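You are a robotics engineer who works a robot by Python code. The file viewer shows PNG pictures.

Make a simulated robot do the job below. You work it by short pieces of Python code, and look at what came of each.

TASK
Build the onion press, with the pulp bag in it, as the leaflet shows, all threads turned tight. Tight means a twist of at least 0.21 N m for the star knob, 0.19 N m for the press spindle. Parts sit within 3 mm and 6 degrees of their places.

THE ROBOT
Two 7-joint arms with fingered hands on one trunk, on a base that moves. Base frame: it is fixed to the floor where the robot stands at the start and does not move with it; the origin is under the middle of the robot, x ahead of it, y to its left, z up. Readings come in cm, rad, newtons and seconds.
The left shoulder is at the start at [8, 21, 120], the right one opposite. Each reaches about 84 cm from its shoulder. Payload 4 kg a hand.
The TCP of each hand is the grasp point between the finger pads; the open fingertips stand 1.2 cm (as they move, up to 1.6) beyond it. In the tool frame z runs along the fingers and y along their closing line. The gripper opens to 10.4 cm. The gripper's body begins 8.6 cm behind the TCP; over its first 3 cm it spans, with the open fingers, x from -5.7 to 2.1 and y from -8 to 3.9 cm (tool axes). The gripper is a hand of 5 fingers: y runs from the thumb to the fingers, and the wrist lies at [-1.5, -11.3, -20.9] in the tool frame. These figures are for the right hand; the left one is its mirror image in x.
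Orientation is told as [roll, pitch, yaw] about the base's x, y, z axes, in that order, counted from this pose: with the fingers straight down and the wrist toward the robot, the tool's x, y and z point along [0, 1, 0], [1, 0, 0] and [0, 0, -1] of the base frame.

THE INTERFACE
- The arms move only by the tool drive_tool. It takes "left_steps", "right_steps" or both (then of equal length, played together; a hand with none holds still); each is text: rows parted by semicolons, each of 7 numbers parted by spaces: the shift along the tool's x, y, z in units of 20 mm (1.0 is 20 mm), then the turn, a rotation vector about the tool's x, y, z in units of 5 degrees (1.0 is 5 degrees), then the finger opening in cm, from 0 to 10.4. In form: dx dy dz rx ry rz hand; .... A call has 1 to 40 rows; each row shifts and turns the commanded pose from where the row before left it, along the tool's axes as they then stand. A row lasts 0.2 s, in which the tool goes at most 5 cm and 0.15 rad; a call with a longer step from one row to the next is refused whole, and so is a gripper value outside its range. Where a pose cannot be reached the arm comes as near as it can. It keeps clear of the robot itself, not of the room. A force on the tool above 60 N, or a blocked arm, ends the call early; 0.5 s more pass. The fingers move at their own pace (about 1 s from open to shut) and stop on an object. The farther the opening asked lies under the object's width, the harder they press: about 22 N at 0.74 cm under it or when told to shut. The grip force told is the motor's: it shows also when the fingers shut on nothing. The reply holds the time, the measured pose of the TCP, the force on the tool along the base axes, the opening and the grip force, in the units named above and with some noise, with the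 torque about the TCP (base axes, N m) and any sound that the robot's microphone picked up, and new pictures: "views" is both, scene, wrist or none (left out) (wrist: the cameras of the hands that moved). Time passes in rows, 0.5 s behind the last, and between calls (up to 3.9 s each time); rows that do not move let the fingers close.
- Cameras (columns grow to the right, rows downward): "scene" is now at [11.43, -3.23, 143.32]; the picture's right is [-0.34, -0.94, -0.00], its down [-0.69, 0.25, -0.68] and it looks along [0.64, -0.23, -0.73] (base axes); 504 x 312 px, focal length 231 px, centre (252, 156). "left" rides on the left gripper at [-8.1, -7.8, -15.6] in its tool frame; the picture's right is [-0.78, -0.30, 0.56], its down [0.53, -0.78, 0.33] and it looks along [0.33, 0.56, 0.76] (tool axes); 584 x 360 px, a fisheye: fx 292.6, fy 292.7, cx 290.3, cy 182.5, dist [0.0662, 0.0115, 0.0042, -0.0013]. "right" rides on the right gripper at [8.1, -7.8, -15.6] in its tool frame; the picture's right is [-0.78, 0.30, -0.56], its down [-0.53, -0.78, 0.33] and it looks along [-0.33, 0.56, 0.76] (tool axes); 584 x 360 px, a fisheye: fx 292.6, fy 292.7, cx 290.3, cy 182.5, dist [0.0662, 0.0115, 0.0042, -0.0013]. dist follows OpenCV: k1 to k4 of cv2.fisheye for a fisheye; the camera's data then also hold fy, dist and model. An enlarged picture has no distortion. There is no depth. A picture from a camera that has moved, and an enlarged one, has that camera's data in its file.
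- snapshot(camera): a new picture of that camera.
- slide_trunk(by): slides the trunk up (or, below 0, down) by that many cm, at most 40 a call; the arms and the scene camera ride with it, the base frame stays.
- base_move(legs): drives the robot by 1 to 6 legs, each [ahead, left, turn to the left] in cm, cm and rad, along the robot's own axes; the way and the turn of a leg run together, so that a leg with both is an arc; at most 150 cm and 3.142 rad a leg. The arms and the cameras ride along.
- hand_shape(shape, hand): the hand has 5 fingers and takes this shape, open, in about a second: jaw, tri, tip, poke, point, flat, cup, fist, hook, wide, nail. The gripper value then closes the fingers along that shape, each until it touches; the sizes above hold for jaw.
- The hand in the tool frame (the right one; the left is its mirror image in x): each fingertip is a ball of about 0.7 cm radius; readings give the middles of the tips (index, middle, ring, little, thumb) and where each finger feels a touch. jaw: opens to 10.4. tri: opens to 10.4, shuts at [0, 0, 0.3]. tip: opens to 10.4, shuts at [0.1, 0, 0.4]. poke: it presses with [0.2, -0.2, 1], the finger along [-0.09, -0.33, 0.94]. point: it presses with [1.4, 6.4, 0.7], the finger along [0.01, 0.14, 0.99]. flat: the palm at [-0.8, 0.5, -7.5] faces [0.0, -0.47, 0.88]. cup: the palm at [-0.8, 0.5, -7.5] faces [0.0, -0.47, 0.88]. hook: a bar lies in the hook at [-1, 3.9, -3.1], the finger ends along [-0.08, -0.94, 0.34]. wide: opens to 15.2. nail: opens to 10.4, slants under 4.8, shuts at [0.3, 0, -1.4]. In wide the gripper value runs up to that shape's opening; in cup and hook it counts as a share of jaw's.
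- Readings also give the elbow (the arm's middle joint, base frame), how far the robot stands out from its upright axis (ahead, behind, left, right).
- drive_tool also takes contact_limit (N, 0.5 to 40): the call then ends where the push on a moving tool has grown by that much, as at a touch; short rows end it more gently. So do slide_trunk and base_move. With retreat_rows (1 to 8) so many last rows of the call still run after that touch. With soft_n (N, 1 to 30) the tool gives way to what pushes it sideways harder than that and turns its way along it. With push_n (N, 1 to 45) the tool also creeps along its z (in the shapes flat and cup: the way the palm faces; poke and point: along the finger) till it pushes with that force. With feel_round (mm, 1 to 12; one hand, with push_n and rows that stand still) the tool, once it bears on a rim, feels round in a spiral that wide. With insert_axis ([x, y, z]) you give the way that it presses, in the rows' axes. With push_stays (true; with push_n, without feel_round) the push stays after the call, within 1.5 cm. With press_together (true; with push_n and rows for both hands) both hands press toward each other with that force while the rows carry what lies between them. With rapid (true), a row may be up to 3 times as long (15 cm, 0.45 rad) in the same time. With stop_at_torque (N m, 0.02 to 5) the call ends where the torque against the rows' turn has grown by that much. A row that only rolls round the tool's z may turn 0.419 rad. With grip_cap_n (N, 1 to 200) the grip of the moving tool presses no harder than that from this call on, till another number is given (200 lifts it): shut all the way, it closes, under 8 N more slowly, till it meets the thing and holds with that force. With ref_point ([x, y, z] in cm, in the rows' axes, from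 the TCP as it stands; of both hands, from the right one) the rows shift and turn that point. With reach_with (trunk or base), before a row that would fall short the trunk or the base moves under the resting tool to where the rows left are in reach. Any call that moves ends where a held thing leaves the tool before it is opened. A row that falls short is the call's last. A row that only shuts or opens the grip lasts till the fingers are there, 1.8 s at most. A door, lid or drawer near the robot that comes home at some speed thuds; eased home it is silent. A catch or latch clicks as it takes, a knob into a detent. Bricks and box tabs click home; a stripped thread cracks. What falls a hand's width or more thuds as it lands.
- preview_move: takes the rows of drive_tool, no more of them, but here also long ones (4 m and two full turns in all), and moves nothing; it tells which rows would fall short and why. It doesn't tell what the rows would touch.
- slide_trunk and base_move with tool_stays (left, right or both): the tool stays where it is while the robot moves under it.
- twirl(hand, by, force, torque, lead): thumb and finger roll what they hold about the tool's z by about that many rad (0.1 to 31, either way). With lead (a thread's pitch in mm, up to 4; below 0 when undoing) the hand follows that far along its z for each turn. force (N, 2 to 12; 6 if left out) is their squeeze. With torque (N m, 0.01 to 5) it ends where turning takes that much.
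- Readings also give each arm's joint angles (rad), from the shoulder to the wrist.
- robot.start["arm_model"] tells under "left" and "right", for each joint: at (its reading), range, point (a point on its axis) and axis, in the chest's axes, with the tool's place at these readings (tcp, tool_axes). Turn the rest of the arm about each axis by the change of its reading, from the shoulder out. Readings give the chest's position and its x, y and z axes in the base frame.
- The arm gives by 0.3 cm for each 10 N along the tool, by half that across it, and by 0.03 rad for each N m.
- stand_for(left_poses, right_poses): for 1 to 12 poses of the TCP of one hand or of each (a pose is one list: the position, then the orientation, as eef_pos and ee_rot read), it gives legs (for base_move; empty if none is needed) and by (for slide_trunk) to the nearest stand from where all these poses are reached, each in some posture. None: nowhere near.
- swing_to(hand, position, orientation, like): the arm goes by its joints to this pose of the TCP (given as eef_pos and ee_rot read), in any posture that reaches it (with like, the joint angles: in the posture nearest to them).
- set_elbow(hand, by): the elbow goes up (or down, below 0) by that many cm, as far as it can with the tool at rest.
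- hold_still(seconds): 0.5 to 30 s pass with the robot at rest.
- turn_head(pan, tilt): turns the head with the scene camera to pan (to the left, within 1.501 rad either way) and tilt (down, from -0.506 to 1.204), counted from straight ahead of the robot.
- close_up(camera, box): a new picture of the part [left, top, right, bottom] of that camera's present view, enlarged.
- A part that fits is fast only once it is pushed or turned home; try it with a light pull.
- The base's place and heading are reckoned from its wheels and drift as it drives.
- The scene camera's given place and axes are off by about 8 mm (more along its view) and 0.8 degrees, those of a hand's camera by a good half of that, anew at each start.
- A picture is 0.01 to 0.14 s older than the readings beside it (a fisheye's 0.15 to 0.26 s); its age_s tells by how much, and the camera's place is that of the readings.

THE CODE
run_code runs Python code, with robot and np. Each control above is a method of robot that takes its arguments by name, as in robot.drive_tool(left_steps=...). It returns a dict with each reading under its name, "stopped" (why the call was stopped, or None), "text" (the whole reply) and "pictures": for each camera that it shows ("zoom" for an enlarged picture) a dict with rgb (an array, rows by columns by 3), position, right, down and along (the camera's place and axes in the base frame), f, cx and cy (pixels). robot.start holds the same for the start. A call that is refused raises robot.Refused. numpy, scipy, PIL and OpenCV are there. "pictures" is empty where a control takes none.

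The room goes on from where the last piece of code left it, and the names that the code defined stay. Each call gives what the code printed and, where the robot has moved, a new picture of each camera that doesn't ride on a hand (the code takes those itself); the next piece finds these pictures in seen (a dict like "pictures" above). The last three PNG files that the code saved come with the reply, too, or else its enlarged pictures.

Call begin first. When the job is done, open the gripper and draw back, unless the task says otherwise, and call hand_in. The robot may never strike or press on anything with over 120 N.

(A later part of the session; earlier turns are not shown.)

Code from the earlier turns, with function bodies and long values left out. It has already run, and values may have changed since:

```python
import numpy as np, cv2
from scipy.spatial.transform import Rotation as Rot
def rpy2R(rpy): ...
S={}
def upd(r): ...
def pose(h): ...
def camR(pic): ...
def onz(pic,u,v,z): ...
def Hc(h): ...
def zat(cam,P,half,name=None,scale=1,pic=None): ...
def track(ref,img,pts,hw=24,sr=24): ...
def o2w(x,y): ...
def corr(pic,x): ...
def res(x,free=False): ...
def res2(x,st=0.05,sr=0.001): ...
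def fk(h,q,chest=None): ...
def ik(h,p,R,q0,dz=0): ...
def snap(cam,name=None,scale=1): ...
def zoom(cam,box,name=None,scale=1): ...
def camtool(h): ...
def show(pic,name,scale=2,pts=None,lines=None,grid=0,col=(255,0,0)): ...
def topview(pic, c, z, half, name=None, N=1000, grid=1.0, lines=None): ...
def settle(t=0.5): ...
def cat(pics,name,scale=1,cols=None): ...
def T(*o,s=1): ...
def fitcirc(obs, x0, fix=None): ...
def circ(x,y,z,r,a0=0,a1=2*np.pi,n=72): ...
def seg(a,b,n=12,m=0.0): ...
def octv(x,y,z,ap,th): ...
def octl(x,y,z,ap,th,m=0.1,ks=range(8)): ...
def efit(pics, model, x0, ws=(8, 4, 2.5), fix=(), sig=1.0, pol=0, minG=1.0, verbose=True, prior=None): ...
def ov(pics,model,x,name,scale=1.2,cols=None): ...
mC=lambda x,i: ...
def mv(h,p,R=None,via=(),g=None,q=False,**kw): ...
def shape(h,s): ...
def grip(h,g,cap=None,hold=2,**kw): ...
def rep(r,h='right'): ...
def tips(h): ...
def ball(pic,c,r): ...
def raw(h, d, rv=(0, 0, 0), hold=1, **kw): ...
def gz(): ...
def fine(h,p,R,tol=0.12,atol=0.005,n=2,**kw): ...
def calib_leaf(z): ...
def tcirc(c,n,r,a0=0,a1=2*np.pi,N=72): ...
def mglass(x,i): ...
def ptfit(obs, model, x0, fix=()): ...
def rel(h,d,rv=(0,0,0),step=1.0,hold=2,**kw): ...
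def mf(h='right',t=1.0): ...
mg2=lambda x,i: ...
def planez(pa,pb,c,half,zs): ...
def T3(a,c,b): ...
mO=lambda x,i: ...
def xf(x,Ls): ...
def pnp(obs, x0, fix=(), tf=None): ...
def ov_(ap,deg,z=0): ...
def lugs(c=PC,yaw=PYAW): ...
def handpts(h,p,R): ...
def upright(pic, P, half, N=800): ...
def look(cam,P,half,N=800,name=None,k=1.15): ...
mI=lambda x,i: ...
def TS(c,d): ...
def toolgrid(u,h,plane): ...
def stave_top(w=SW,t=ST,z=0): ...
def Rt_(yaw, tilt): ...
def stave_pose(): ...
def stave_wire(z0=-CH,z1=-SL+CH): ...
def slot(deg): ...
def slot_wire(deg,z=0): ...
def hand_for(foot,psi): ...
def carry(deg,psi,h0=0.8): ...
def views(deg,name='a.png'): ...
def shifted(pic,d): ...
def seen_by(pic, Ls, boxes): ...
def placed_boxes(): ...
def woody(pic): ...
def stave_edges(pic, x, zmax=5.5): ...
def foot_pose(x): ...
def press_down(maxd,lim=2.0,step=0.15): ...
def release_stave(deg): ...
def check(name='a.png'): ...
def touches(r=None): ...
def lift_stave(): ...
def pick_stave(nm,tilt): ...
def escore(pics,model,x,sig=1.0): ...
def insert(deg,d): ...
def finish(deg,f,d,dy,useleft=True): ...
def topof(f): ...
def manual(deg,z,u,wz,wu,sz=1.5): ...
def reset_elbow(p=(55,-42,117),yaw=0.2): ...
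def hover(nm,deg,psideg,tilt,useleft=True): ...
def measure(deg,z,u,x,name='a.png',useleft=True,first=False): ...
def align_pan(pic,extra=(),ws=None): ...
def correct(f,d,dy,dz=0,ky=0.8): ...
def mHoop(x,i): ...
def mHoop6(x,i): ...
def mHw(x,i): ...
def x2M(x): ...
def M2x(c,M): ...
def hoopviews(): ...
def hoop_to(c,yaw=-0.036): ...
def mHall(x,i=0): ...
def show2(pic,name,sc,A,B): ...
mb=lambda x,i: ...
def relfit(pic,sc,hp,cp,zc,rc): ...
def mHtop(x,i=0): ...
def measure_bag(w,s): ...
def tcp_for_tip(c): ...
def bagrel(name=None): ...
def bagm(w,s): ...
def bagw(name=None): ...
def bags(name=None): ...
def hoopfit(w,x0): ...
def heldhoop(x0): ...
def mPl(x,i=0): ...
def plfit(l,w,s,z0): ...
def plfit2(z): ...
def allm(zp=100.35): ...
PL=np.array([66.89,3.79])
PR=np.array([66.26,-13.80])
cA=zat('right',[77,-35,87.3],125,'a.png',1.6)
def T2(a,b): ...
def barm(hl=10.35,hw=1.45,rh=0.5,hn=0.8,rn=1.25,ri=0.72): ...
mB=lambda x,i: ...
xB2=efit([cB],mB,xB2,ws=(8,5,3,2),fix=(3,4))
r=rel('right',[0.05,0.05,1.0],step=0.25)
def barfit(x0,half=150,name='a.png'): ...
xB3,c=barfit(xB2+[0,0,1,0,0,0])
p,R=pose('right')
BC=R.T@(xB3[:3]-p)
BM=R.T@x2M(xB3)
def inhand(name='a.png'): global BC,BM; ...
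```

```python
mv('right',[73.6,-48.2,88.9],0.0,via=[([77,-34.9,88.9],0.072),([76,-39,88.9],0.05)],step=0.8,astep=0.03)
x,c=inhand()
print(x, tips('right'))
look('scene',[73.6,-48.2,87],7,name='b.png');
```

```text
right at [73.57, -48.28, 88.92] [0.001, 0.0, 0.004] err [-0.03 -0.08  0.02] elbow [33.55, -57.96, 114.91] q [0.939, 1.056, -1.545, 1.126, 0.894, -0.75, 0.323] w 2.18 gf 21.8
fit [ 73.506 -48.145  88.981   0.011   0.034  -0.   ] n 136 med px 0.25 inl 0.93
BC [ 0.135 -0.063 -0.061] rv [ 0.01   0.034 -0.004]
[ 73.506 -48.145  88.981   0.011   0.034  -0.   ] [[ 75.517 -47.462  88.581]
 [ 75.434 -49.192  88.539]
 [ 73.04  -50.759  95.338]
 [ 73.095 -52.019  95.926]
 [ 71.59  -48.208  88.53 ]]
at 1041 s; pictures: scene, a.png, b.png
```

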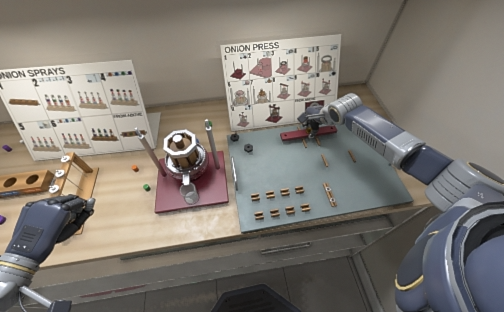

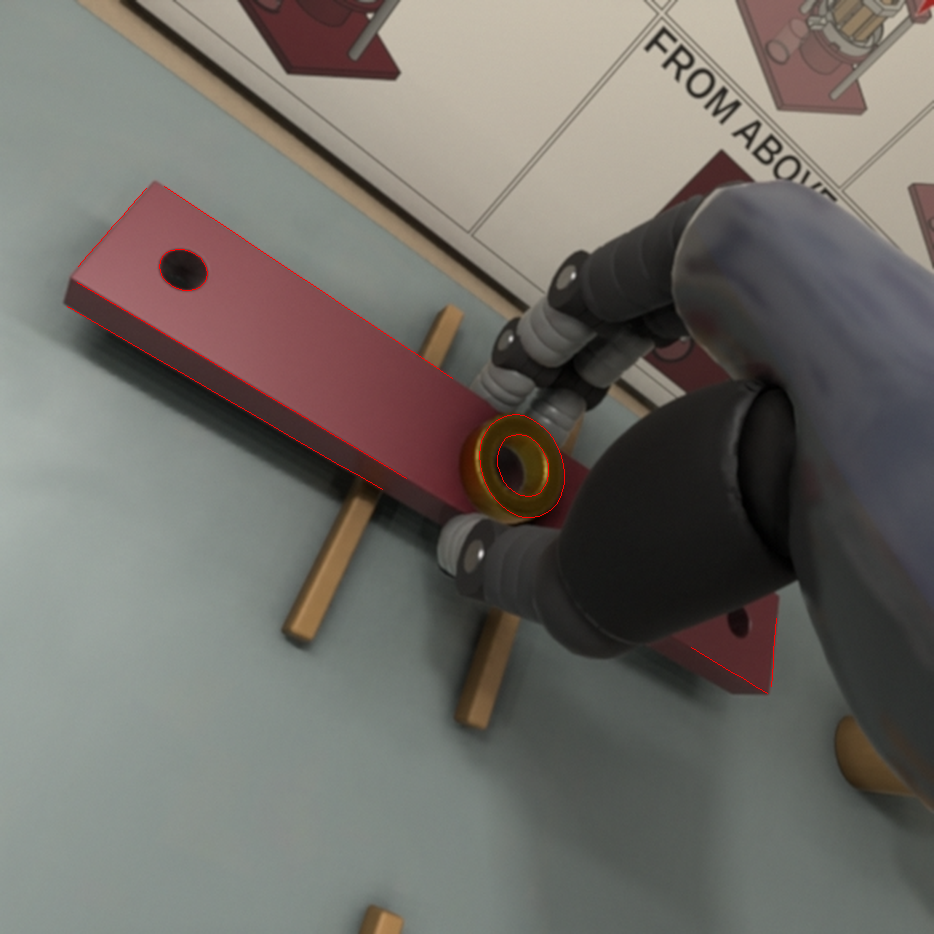

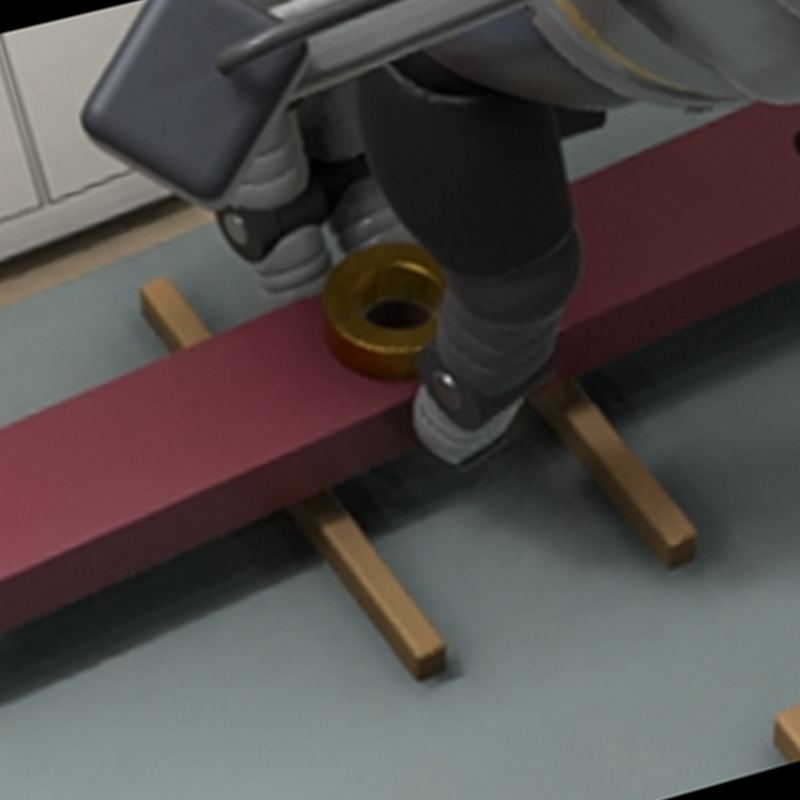

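```python
r,d,fm=press_down(1.6,lim=5,step=0.15); print(pose('right')[0])
for i in range(3):
    if fm[2]>-1.0: break
    r=raw('right',[0,0,-0.08],hold=3); fm=np.array(r['right_mean force']); print(r['right_eef_pos'],fm)
grip('right',2.5,cap=4,hold=3); grip('right',3.9,hold=3)
c=zat('right',pose('right')[0],150); xb_=efit([c],mB,[73.5,-48.15,87.9,0,0,0],ws=(10,6,3,2),fix=(3,4))
mv('right',[xb_[0]-0.05,xb_[1],pose('right')[0][2]],xb_[5],q=True)
r,d,fm=press_down(0.8,lim=2.5,step=0.1); print(pose('right')[0])
grip('right',2.6,cap=4,hold=4)
grip('right',1.0,cap=20,hold=4)
r=rel('right',[0,0,1.0],step=0.25); rep(r)
BC=np.array([0.05,0,-0.5]); BM=rpy2R([0,0,0]).T
x,c=inhand(); look('scene',[73.6,-48.2,88],7,name='b.png');
```

```text
went 0.59 stopped F [-0.05  0.53 -4.19]
[ 73.71 -48.25  88.33]
[73.6, -48.43, 88.32] [ 0.45 -0.35 -3.14]
[73.61, -48.42, 88.3] [-0.47 -0.52 -0.67]
right_eef_pos: [73.77, -48.28, 88.46] | right_ee_rot: [0.001, 0.0, 0.004] | right_contact_force: [-0.5, 0.6, 0.3] | right_mean force: [0.2, 0.03, -0.98] | right_torque: [0.02, 0.0, -0.04] | right_width: 2.7 | right_grip_force: 3.7 | right_fingertips: [[0.88, 2.06, 0.4], [-0.91, 2.05, 0.37], [-2.43, -0.57, -5.91], [-3.56, -0.68, -6.63], [-0.01, -2.12, 0.31]] | right_touch: [[0.88, 1.52, 0.43], [-0.86, 1.5, 0.4], -, -, [0.01, -1.56, 0.28]]
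right_eef_pos: [73.77, -48.32, 88.47] | right_ee_rot: [0.001, 0.0, 0.004] | right_contact_force: [-1.6, -0.7, -1.0] | right_mean force: [0.0, 0.18, -0.09] | right_torque: [-0.03, 0.03, 0.0] | right_width: 3.79 | right_grip_force: 0.0 | right_fingertips: [[0.82, 2.56, 0.39], [-0.86, 2.63, 0.46], [-2.42, -0.67, -5.64], [-3.57, -0.84, -6.15], [-0.02, -2.73, 0.32]]
fit [ 73.429 -48.306  87.993   0.      0.     -0.05 ] n 83 med px 0.42 inl 0.82
went 0.82 free F [-0.01  0.32 -0.26]
[ 73.37 -48.21  87.71]
right_eef_pos: [73.43, -48.22, 87.57] | right_ee_rot: [0.001, 0.002, -0.047] | right_contact_force: [1.2, -0.3, 0.3] | right_mean force: [1.07, 0.07, -0.21] | right_torque: [0.01, -0.02, 0.01] | right_width: 2.87 | right_grip_force: 3.6 | right_fingertips: [[0.89, 2.1, 0.39], [-0.86, 2.22, 0.39], [-2.42, -0.65, -6.23], [-3.58, -0.62, -6.78], [0.15, -1.93, 0.3]] | right_touch: [[0.86, 1.55, 0.4], [-1.0, 1.74, 0.41], -, -, [0.07, -1.41, 0.34]]
right_eef_pos: [73.42, -48.19, 87.57] | right_ee_rot: [0.002, 0.002, -0.047] | right_contact_force: [1.0, 0.0, 0.5] | right_mean force: [1.34, 0.15, -0.06] | right_torque: [-0.02, -0.02, -0.01] | right_width: 2.46 | right_grip_force: 20.2 | right_fingertips: [[0.74, 1.96, 0.38], [-0.91, 2.12, 0.41], [-2.53, -0.58, -6.47], [-3.71, -0.59, -6.98], [0.09, -1.92, 0.26]] | right_touch: [[0.82, 1.66, 0.37], [-0.9, 1.68, 0.44], -, -, [0.07, -1.35, 0.33]]
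right_eef_pos: [73.53, -48.17, 88.65] | right_ee_rot: [0.002, 0.002, -0.049] | right_contact_force: [0.0, -0.9, -6.4] | right_mean force: [-0.23, -0.22, -5.25] | right_torque: [0.02, 0.02, 0.03] | right_width: 2.39 | right_grip_force: 19.8 | right_fingertips: [[0.74, 1.96, 0.38], [-0.91, 2.12, 0.41], [-2.53, -0.58, -6.47], [-3.71, -0.59, -6.98], [0.1, -1.95, 0.35]] | right_touch: [[0.8, 1.63, 0.44], [-0.98, 1.61, 0.36], -, -, [0.16, -1.37, 0.31]]
fit [ 73.522 -48.263  89.32    0.009   0.039  -0.018] n 136 med px 0.27 inl 0.93
BC [-0.092 -0.005 -0.67 ] rv [0.005 0.038 0.031]
at 1058 s; pictures: scene, a.png, b.png
```

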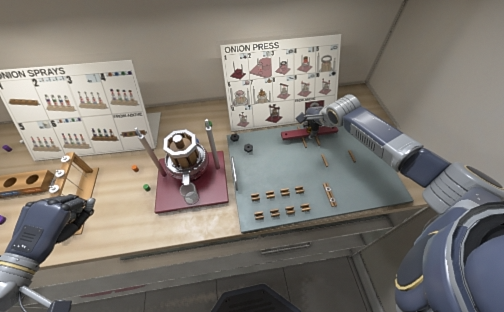

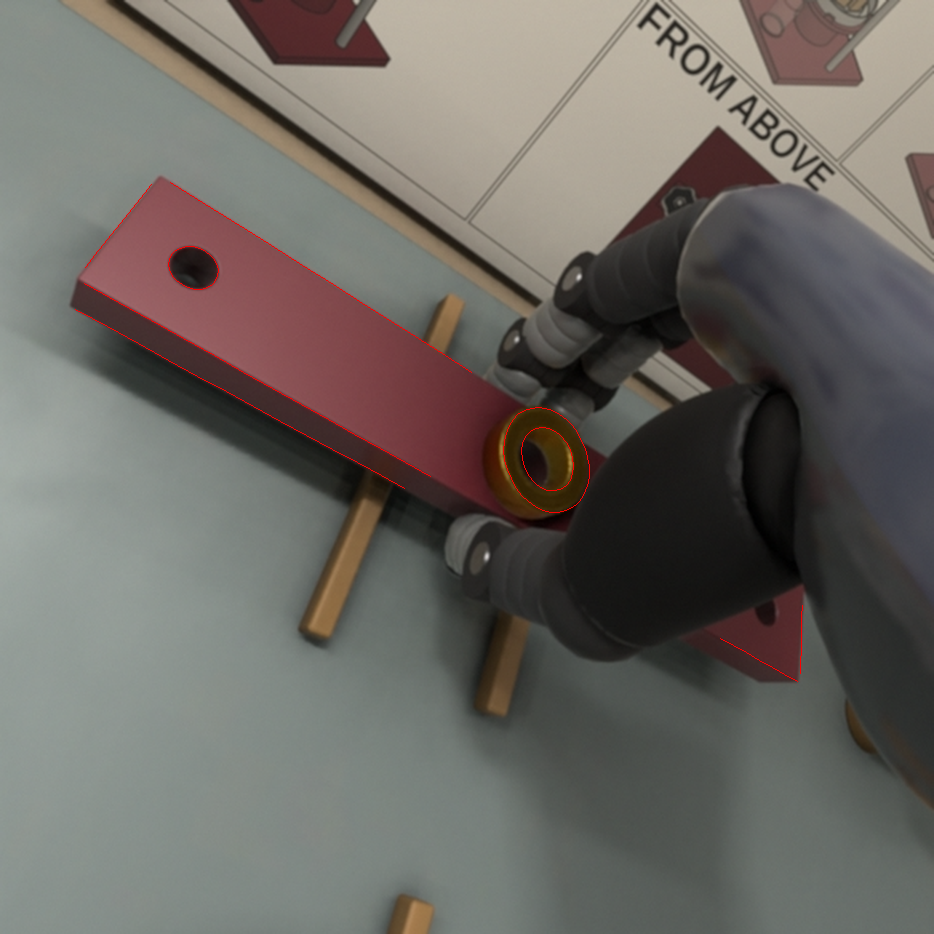

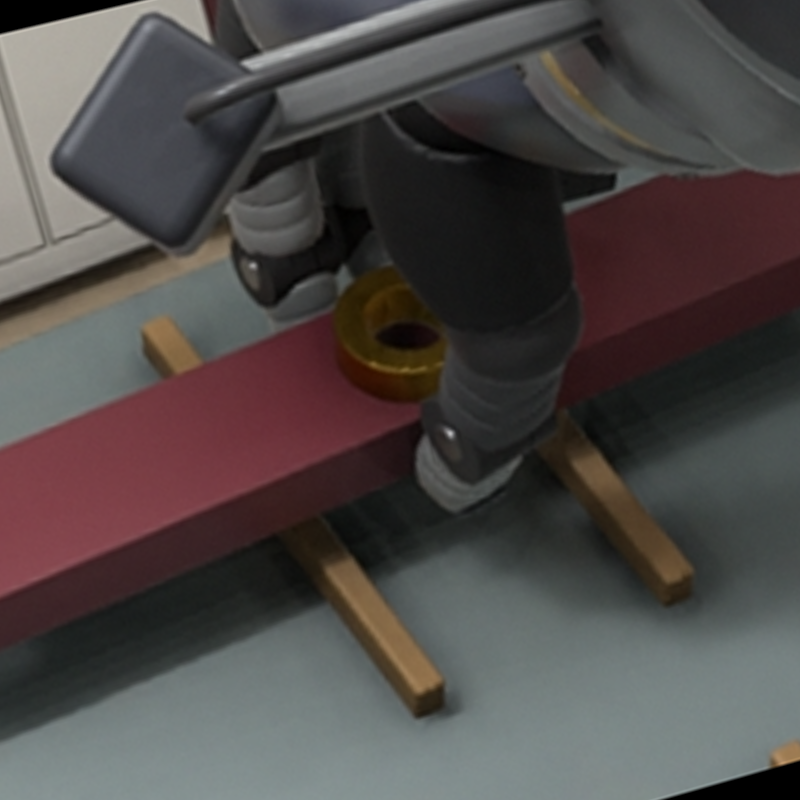

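```python
def bar_to(c,yaw=-0.036):
    Rn=Rot.from_rotvec([0,0,yaw]).as_matrix()@BM.T; return np.array(c)-Rn@BC,Rn
mv('right',[68,-44,104],-0.05,via=[([73,-48,93],-0.05)],step=1.5)
mv('right',[62,-28,114],-0.05,via=[([64,-38,113],-0.05)],step=1.5)
x,c=inhand()
pt,Rn=bar_to([66.58,-5.0,114.5])
mv('right',pt,Rn,via=[([62,-14,114.5],-0.06)],step=1.5)
x,c=inhand()
pt,Rn=bar_to([66.58,-5.0,111.3]); mv('right',pt,Rn,step=0.8,contact_limit=4); settle()
x,c=inhand()
l=look('left',[66.6,-5,109.5],12,N=1200); show(l,'b.png',1,lines=xf(x,barm(10.36,1.49,0.48,0.8,1.27,0.77)))
s=zat('scene',[66.6,-5,109.5],65); show(s,'c.png',2.4,lines=xf(x,barm(10.36,1.49,0.48,0.8,1.27,0.77)))
```

```text
right at [67.93, -43.95, 103.93] [-0.001, -0.001, -0.054] err [-0.07  0.05 -0.07] elbow [31.79, -61.35, 119.66] q [1.061, 1.248, -1.431, 1.649, 0.881, -1.192, 0.637] w 2.39 gf 20.3
right at [61.96, -28.05, 113.86] [0.003, 0.002, -0.055] err [-0.04 -0.05 -0.14] elbow [41.53, -56.5, 126.15] q [0.688, 1.475, -1.283, 1.899, 0.962, -1.627, 1.138] w 2.35 gf 20.0
fit [ 62.029 -27.96  114.468  -0.006   0.022  -0.041] n 138 med px 0.27 inl 0.98
BC [ 0.096  0.063 -0.608] rv [-0.01   0.019  0.014]
right at [66.5, -5.12, 113.91] [0.008, -0.02, -0.048] err [-0.024 -0.033  0.02 ] elbow [49.77, -35.4, 129.13] q [-0.075, 1.566, -1.377, 1.279, 0.855, -1.602, 1.326] w 2.35 gf 19.7
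fit [ 66.556  -5.152 114.373  -0.      0.014  -0.004] n 136 med px 0.46 inl 0.97
BC [-0.026  0.067 -0.462] rv [-0.008  0.034  0.044]
right at [66.55, -4.93, 110.88] [0.004, -0.036, -0.082] err [0.018 0.036 0.043] elbow [49.79, -34.99, 127.51] q [-0.091, 1.506, -1.415, 1.278, 0.789, -1.587, 1.391] w 2.36 gf 20.1
fit [ 66.668  -4.963 111.393  -0.003  -0.001  -0.068] n 138 med px 0.31 inl 0.96
BC [-0.012  0.126 -0.5  ] rv [-0.008  0.031  0.013]
at 1077 s; pictures: scene, a.png, b.png, c.png
```

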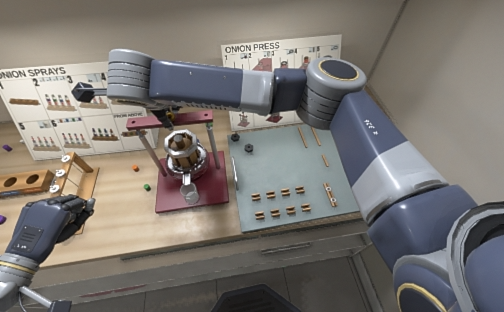

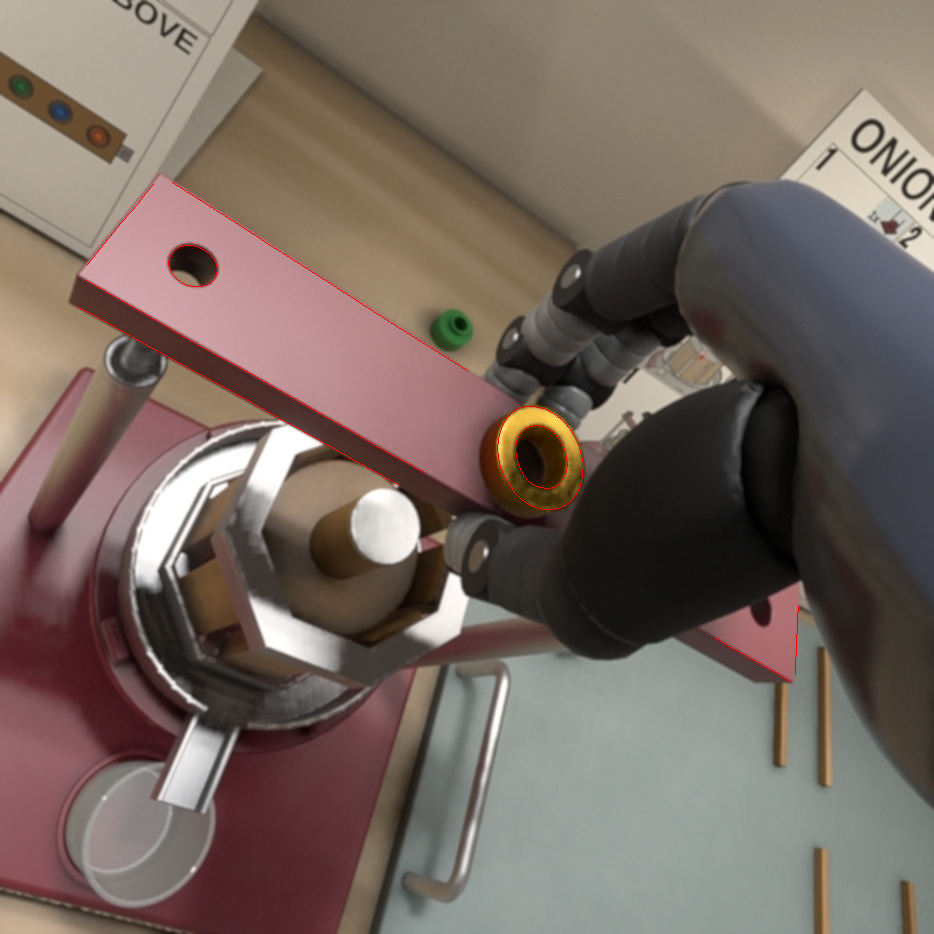

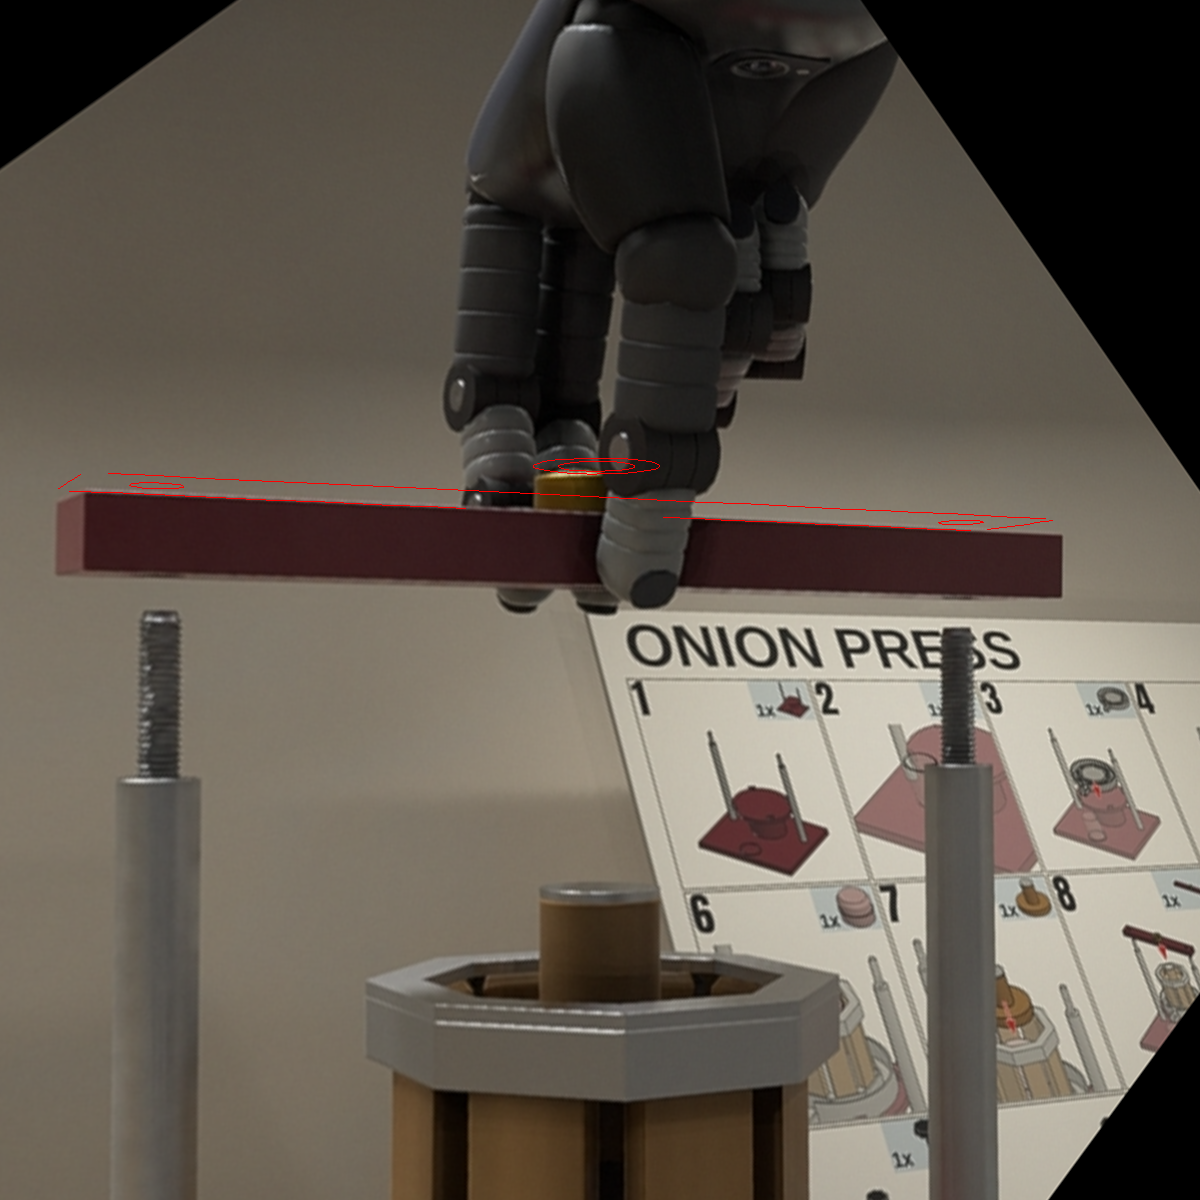

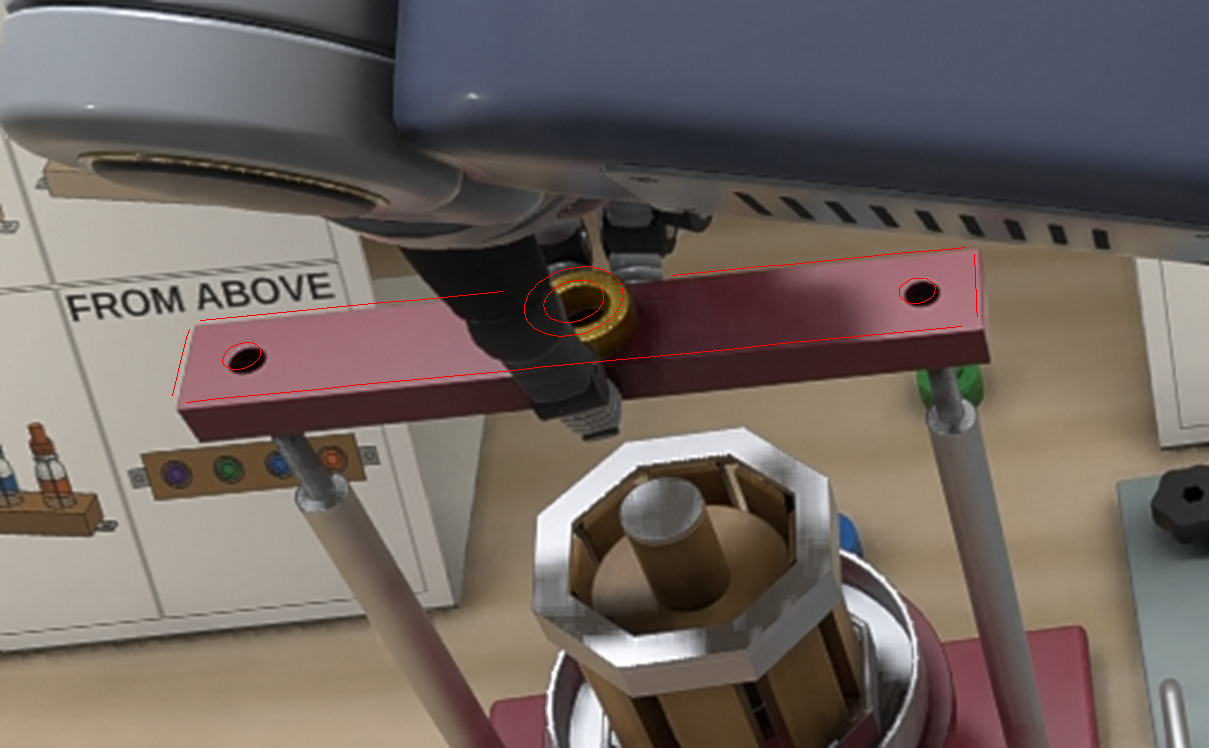

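```python
TB=1.4
def sil(pic,c,r,z0,z1,n=8):
    d=np.array(c)-pic['position'][:2]; d/=np.linalg.norm(d); t=np.array([-d[1],d[0]])
    return [seg(np.r_[c+sg*r*t,z0],np.r_[c+sg*r*t,z1],n) for sg in (1,-1)]
def nearang(pic,c): d=pic['position'][:2]-np.array(c); return np.arctan2(d[1],d[0])
def postm(pic,c,top=True):
    a=nearang(pic,c); L=sil(pic,c,0.76,103.0,105.9,10)
    if pic['position'][2]<110: L+=[circ(c[0],c[1],106.15,0.74,a+1.9,a+2.5,3),circ(c[0],c[1],106.15,0.74,a-2.5,a-1.9,3)]+([circ(c[0],c[1],109.19,0.3,a-1.2,a+1.2,5)] if top else [])
    else: L+=[circ(c[0],c[1],106.15,0.76,a-2.1,a+2.1,16)]
    return L
def align_post(pic,c,top=True,ws=(12,6,3)):
    M=camR(pic); Ls=postm(pic,c,top); model=lambda x,i:[L+M[:,0]*x[0]+M[:,1]*x[1] for L in Ls]
    x=efit([pic],model,[0,0],ws=ws,verbose=False); q=dict(pic); q['position']=pic['position']-M[:,0]*x[0]-M[:,1]*x[1]; return q,x
def endm(pic,sg):
    hl,hw=10.36,1.49; y0,y1=sg*5.5,sg*hl
    L=[seg([-hw,y0,0],[-hw,y1,0],10,0.04),seg([-hw,y0,-TB],[-hw,y1,-TB],10,0.04)]
    if pic['position'][2]<110:
        L+=[seg([-hw,y1,0],[-hw,y1,-TB],10,0.1)]
        if sg>0: L+=[seg([hw,y1,0],[hw,y1,-TB],10,0.1)]
    else: L+=[seg([hw,y0,0],[hw,y1,0],10,0.04),seg([-hw,y1,0],[hw,y1,0],10,0.1),circ(0,sg*8.8,0,0.48,n=20)]
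    return L
def barmeas(x0,ws=(14,8,4,2),top=True):
    pics=[];sgs=[]
    for cam in ('left','scene'):
        for sg,c in ((1,PL),(-1,PR)):
            u=look(cam,[c[0],c[1]-sg*0.5,(x0[2]+104)/2+0.3],4.6,N=700); u,x=align_post(u,c,top); pics.append(u); sgs.append(sg)
    m=lambda x,i:xf(x,endm(pics[i],sgs[i]))
    x=efit(pics,m,x0,ws=ws)
    H=xf(x,[np.array([[0,8.8,-TB],[0,-8.8,-TB]])])[0]; print('hole-stud L',H[0]-np.r_[PL,109.19],'R',H[1]-np.r_[PR,109.19])
    cat([show2(u,None,1,m(x,i),postm(u,PL if sgs[i]>0 else PR,top)) for i,u in enumerate(pics)],'a.png',cols=2)
    return x
xb=barmeas([66.62,-5.0,111.2,0,0,-0.055])
```

```text
fit [ 66.558  -5.018 111.192  -0.002  -0.025  -0.06 ] n 155 med px 0.40 inl 0.83
hole-stud L [ 0.233 -0.027  0.598] R [-0.195 -0.005  0.607]
at 1077 s; pictures: a.png
```

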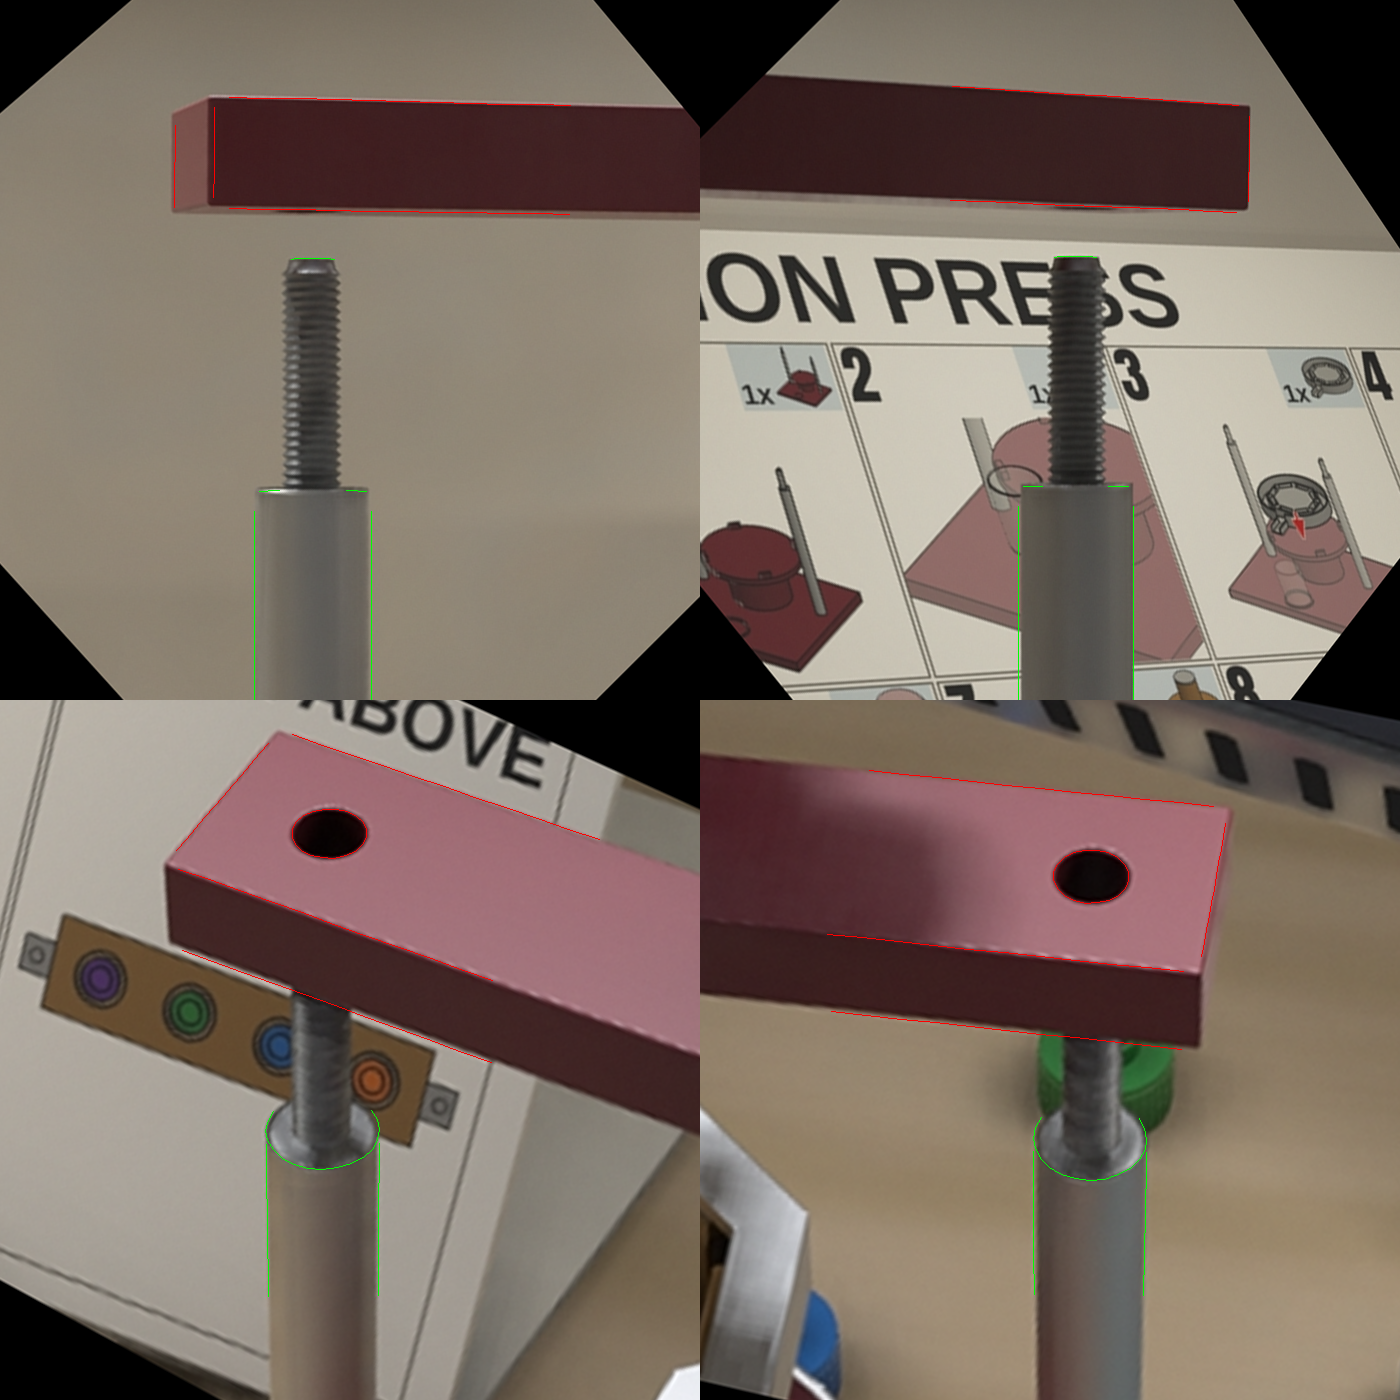

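```python
TB=1.37
def endm(pic,sg):
    hl,hw=10.4,1.5; y0,y1=sg*5.5,sg*hl
    L=[seg([-hw,y0,0],[-hw,y1,0],10,0.04),seg([-hw,y0,-TB],[-hw,y1,-TB],10,0.04)]
    if pic['position'][2]<110:
        L+=[seg([-hw,y1,0],[-hw,y1,-TB],10,0.1)]
        if sg>0: L+=[seg([hw,y1,0],[hw,y1,-TB],10,0.1)]
    else: L+=[seg([hw,y0,0],[hw,y1,0],10,0.04),seg([-hw,y1,0],[hw,y1,0],10,0.1),circ(0,sg*8.8,0,0.48,n=20)]
    return L
raw('right',[-0.01,0.015,-0.35],rv=[0.002,0.018,0.024],hold=3)
xb=barmeas(xb+[0,0,-0.35,0,0.018,0.024],ws=(10,6,3,2))
```

```text
fit [ 66.595  -4.955 110.792  -0.001  -0.001  -0.041] n 182 med px 0.48 inl 0.87
hole-stud L [0.064 0.046 0.224] R [-0.021  0.051  0.24 ]
at 1078 s; pictures: scene, a.png
```

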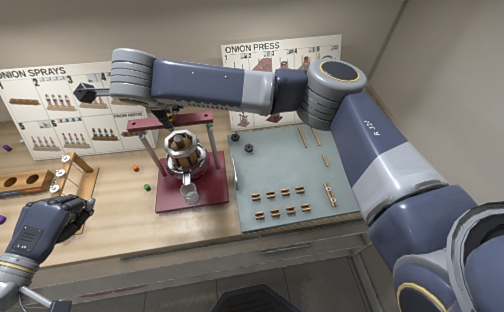

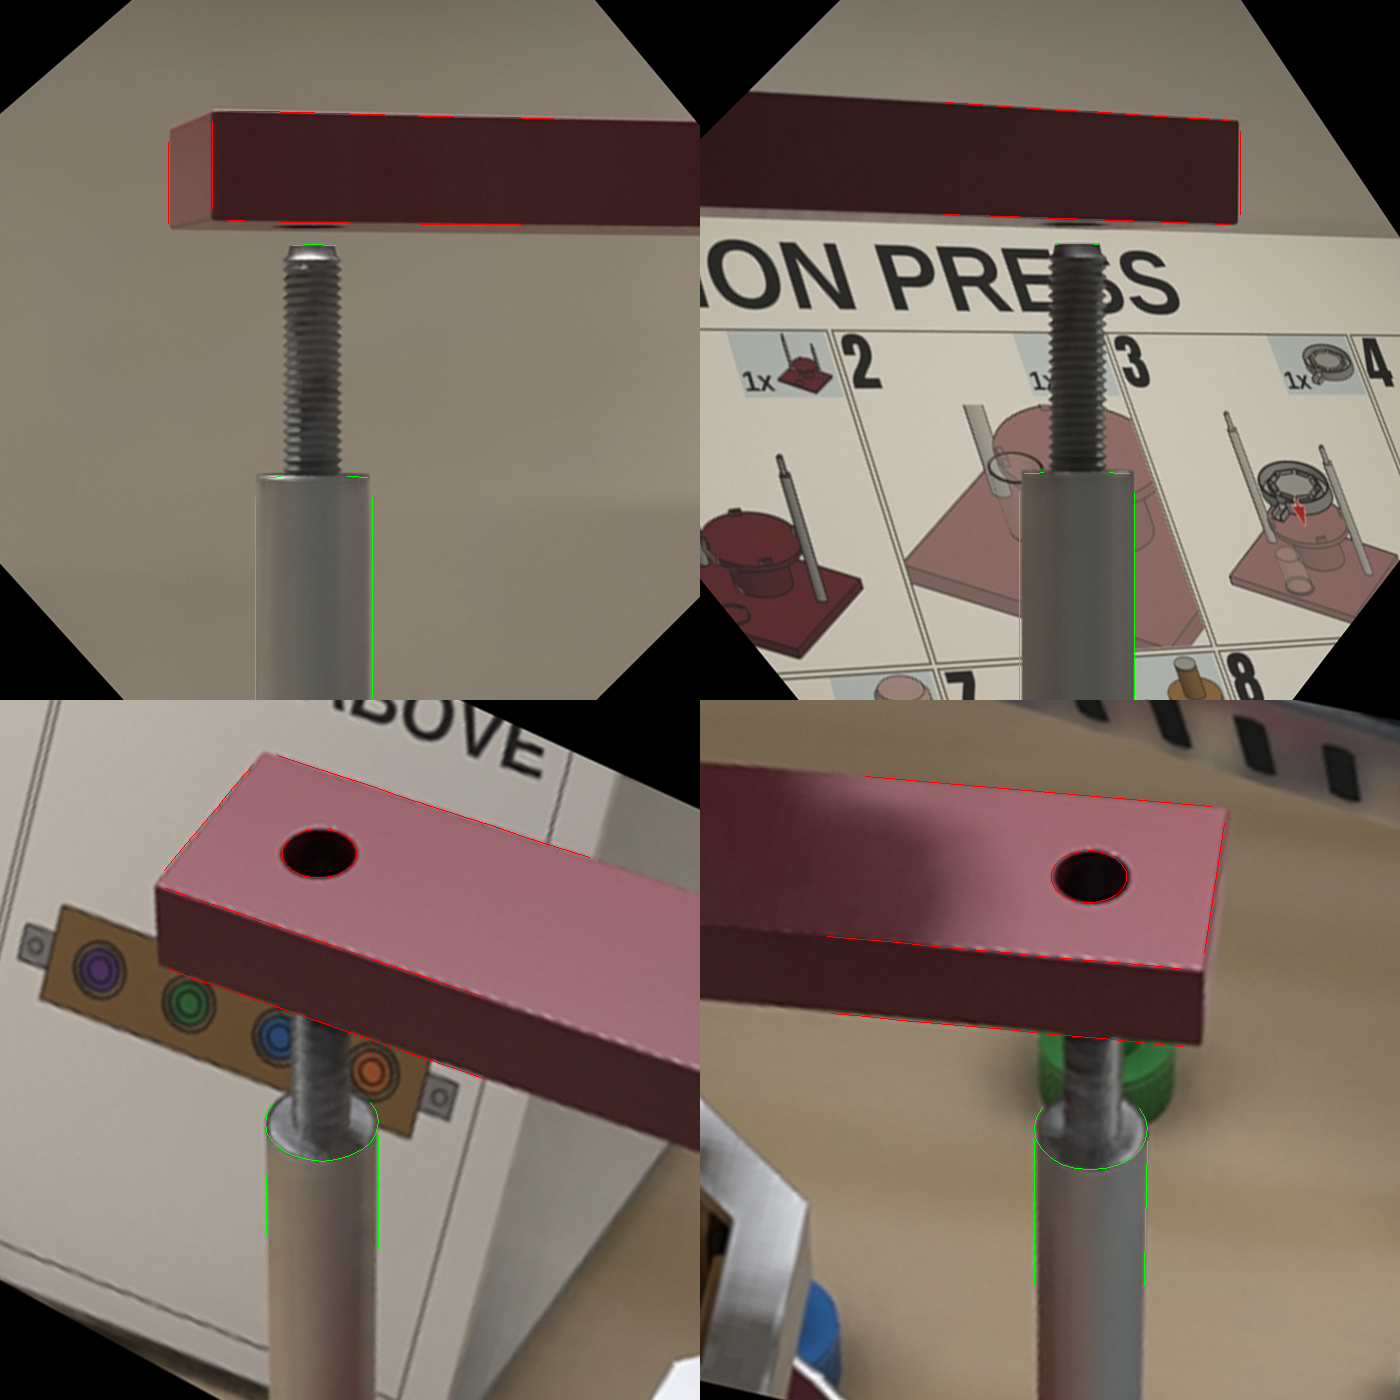

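```python
raw('right',[-0.02,-0.04,0],rv=[0,0,0.003],hold=1)
r,d,fm=press_down(0.9,lim=3,step=0.1); print(pose('right')[0],S['right_torque'])
xb=barmeas(xb+[0,0,-d,0,0,0.003],ws=(10,6,3,2),top=False)
```

```text
went 0.84 free F [ 0.64  0.   -5.67]
[ 66.53  -5.   109.58] [0.03, 0.01, -0.01]
fit [ 66.559  -5.032 109.878   0.004  -0.004  -0.029] n 186 med px 0.37 inl 0.89
hole-stud L [-0.074 -0.02  -0.645] R [ 0.053 -0.023 -0.719]
at 1081 s; pictures: scene, a.png
```

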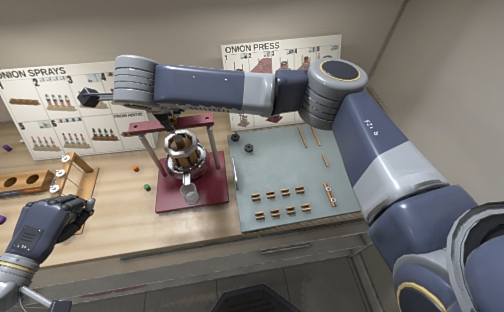

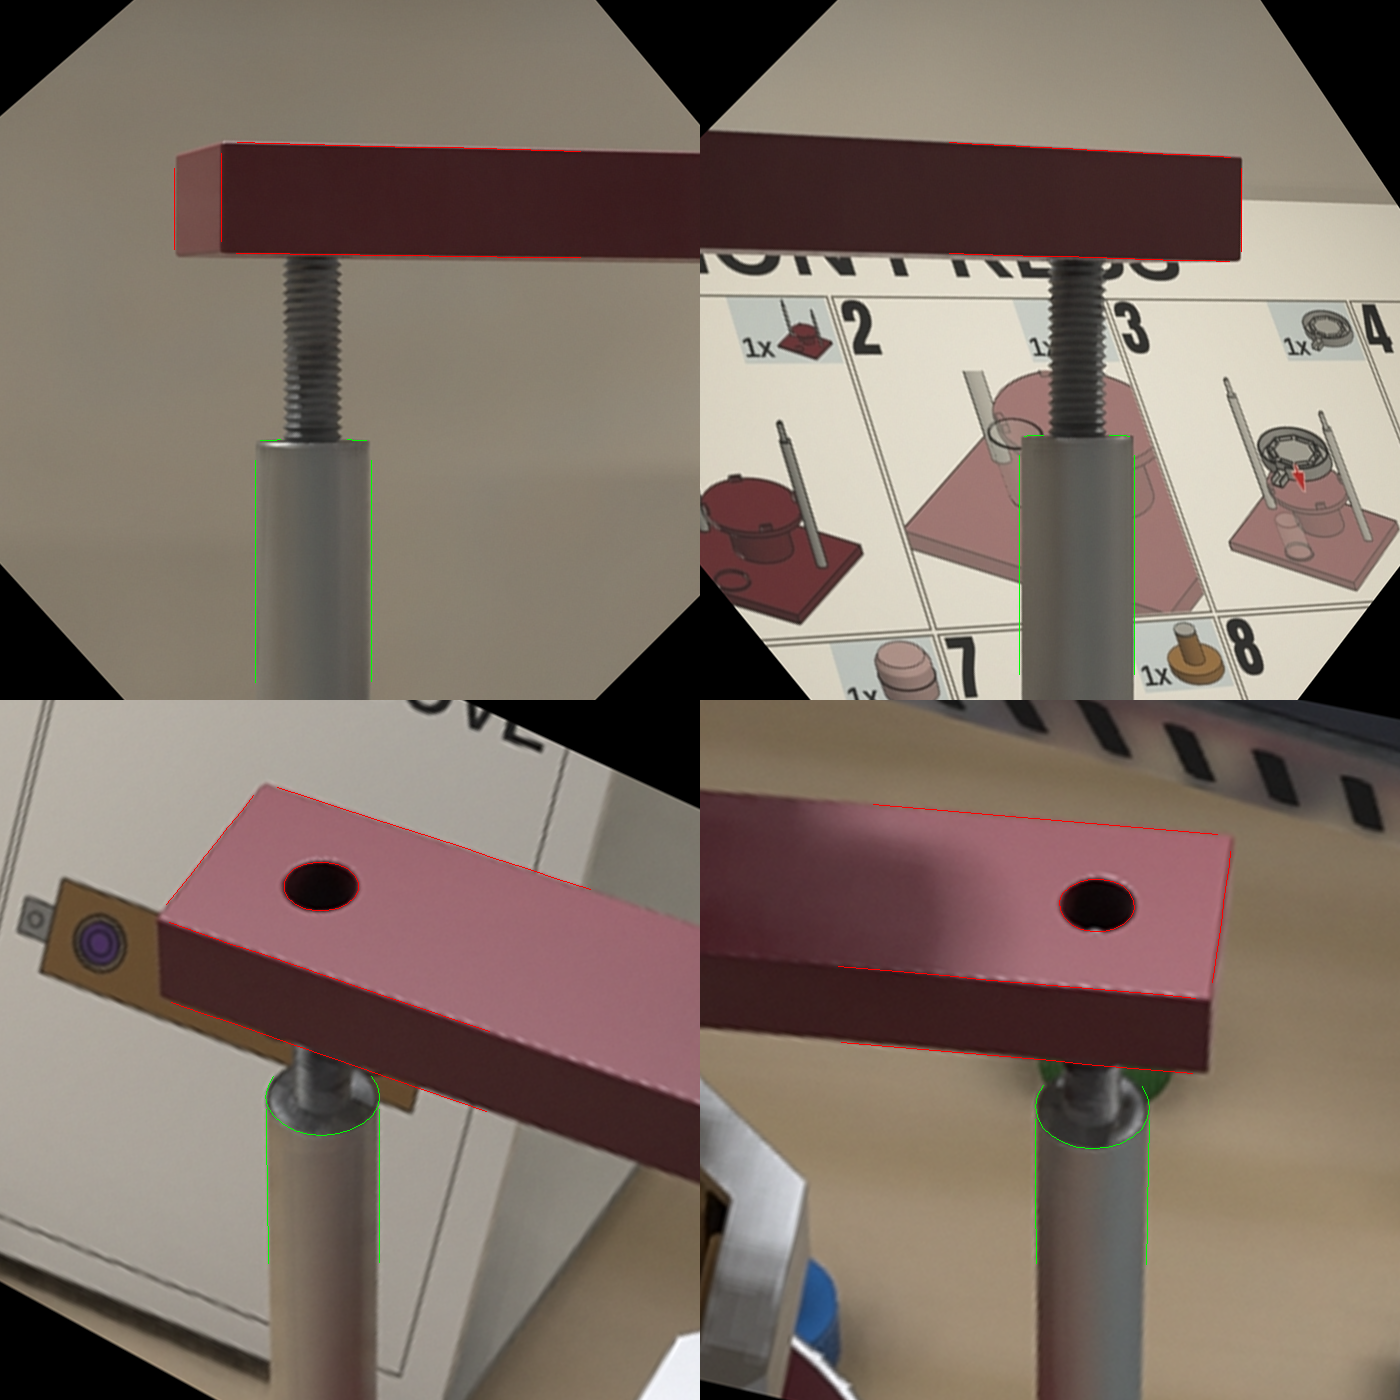

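```python
raw('right',[0.03,0.01,0],rv=[-0.003,0,-0.004],hold=0)
r,d,fm=press_down(2.8,lim=4,step=0.15); print(pose('right')[0],S['right_torque'])
xb=barmeas(xb+[0,0,-d,0,0,-0.003],ws=(14,8,4,2),top=False)
```

```text
went 2.39 stopped F [-0.4  -0.15 -3.27]
[ 66.54  -4.88 107.19] [-0.01, -0.01, 0.0]
fit [ 66.476  -4.924 107.572   0.001   0.005  -0.05 ] n 133 med px 0.50 inl 0.83
hole-stud L [ 0.023  0.076 -2.983] R [-0.233  0.089 -2.993]
at 1086 s; pictures: scene, a.png
```

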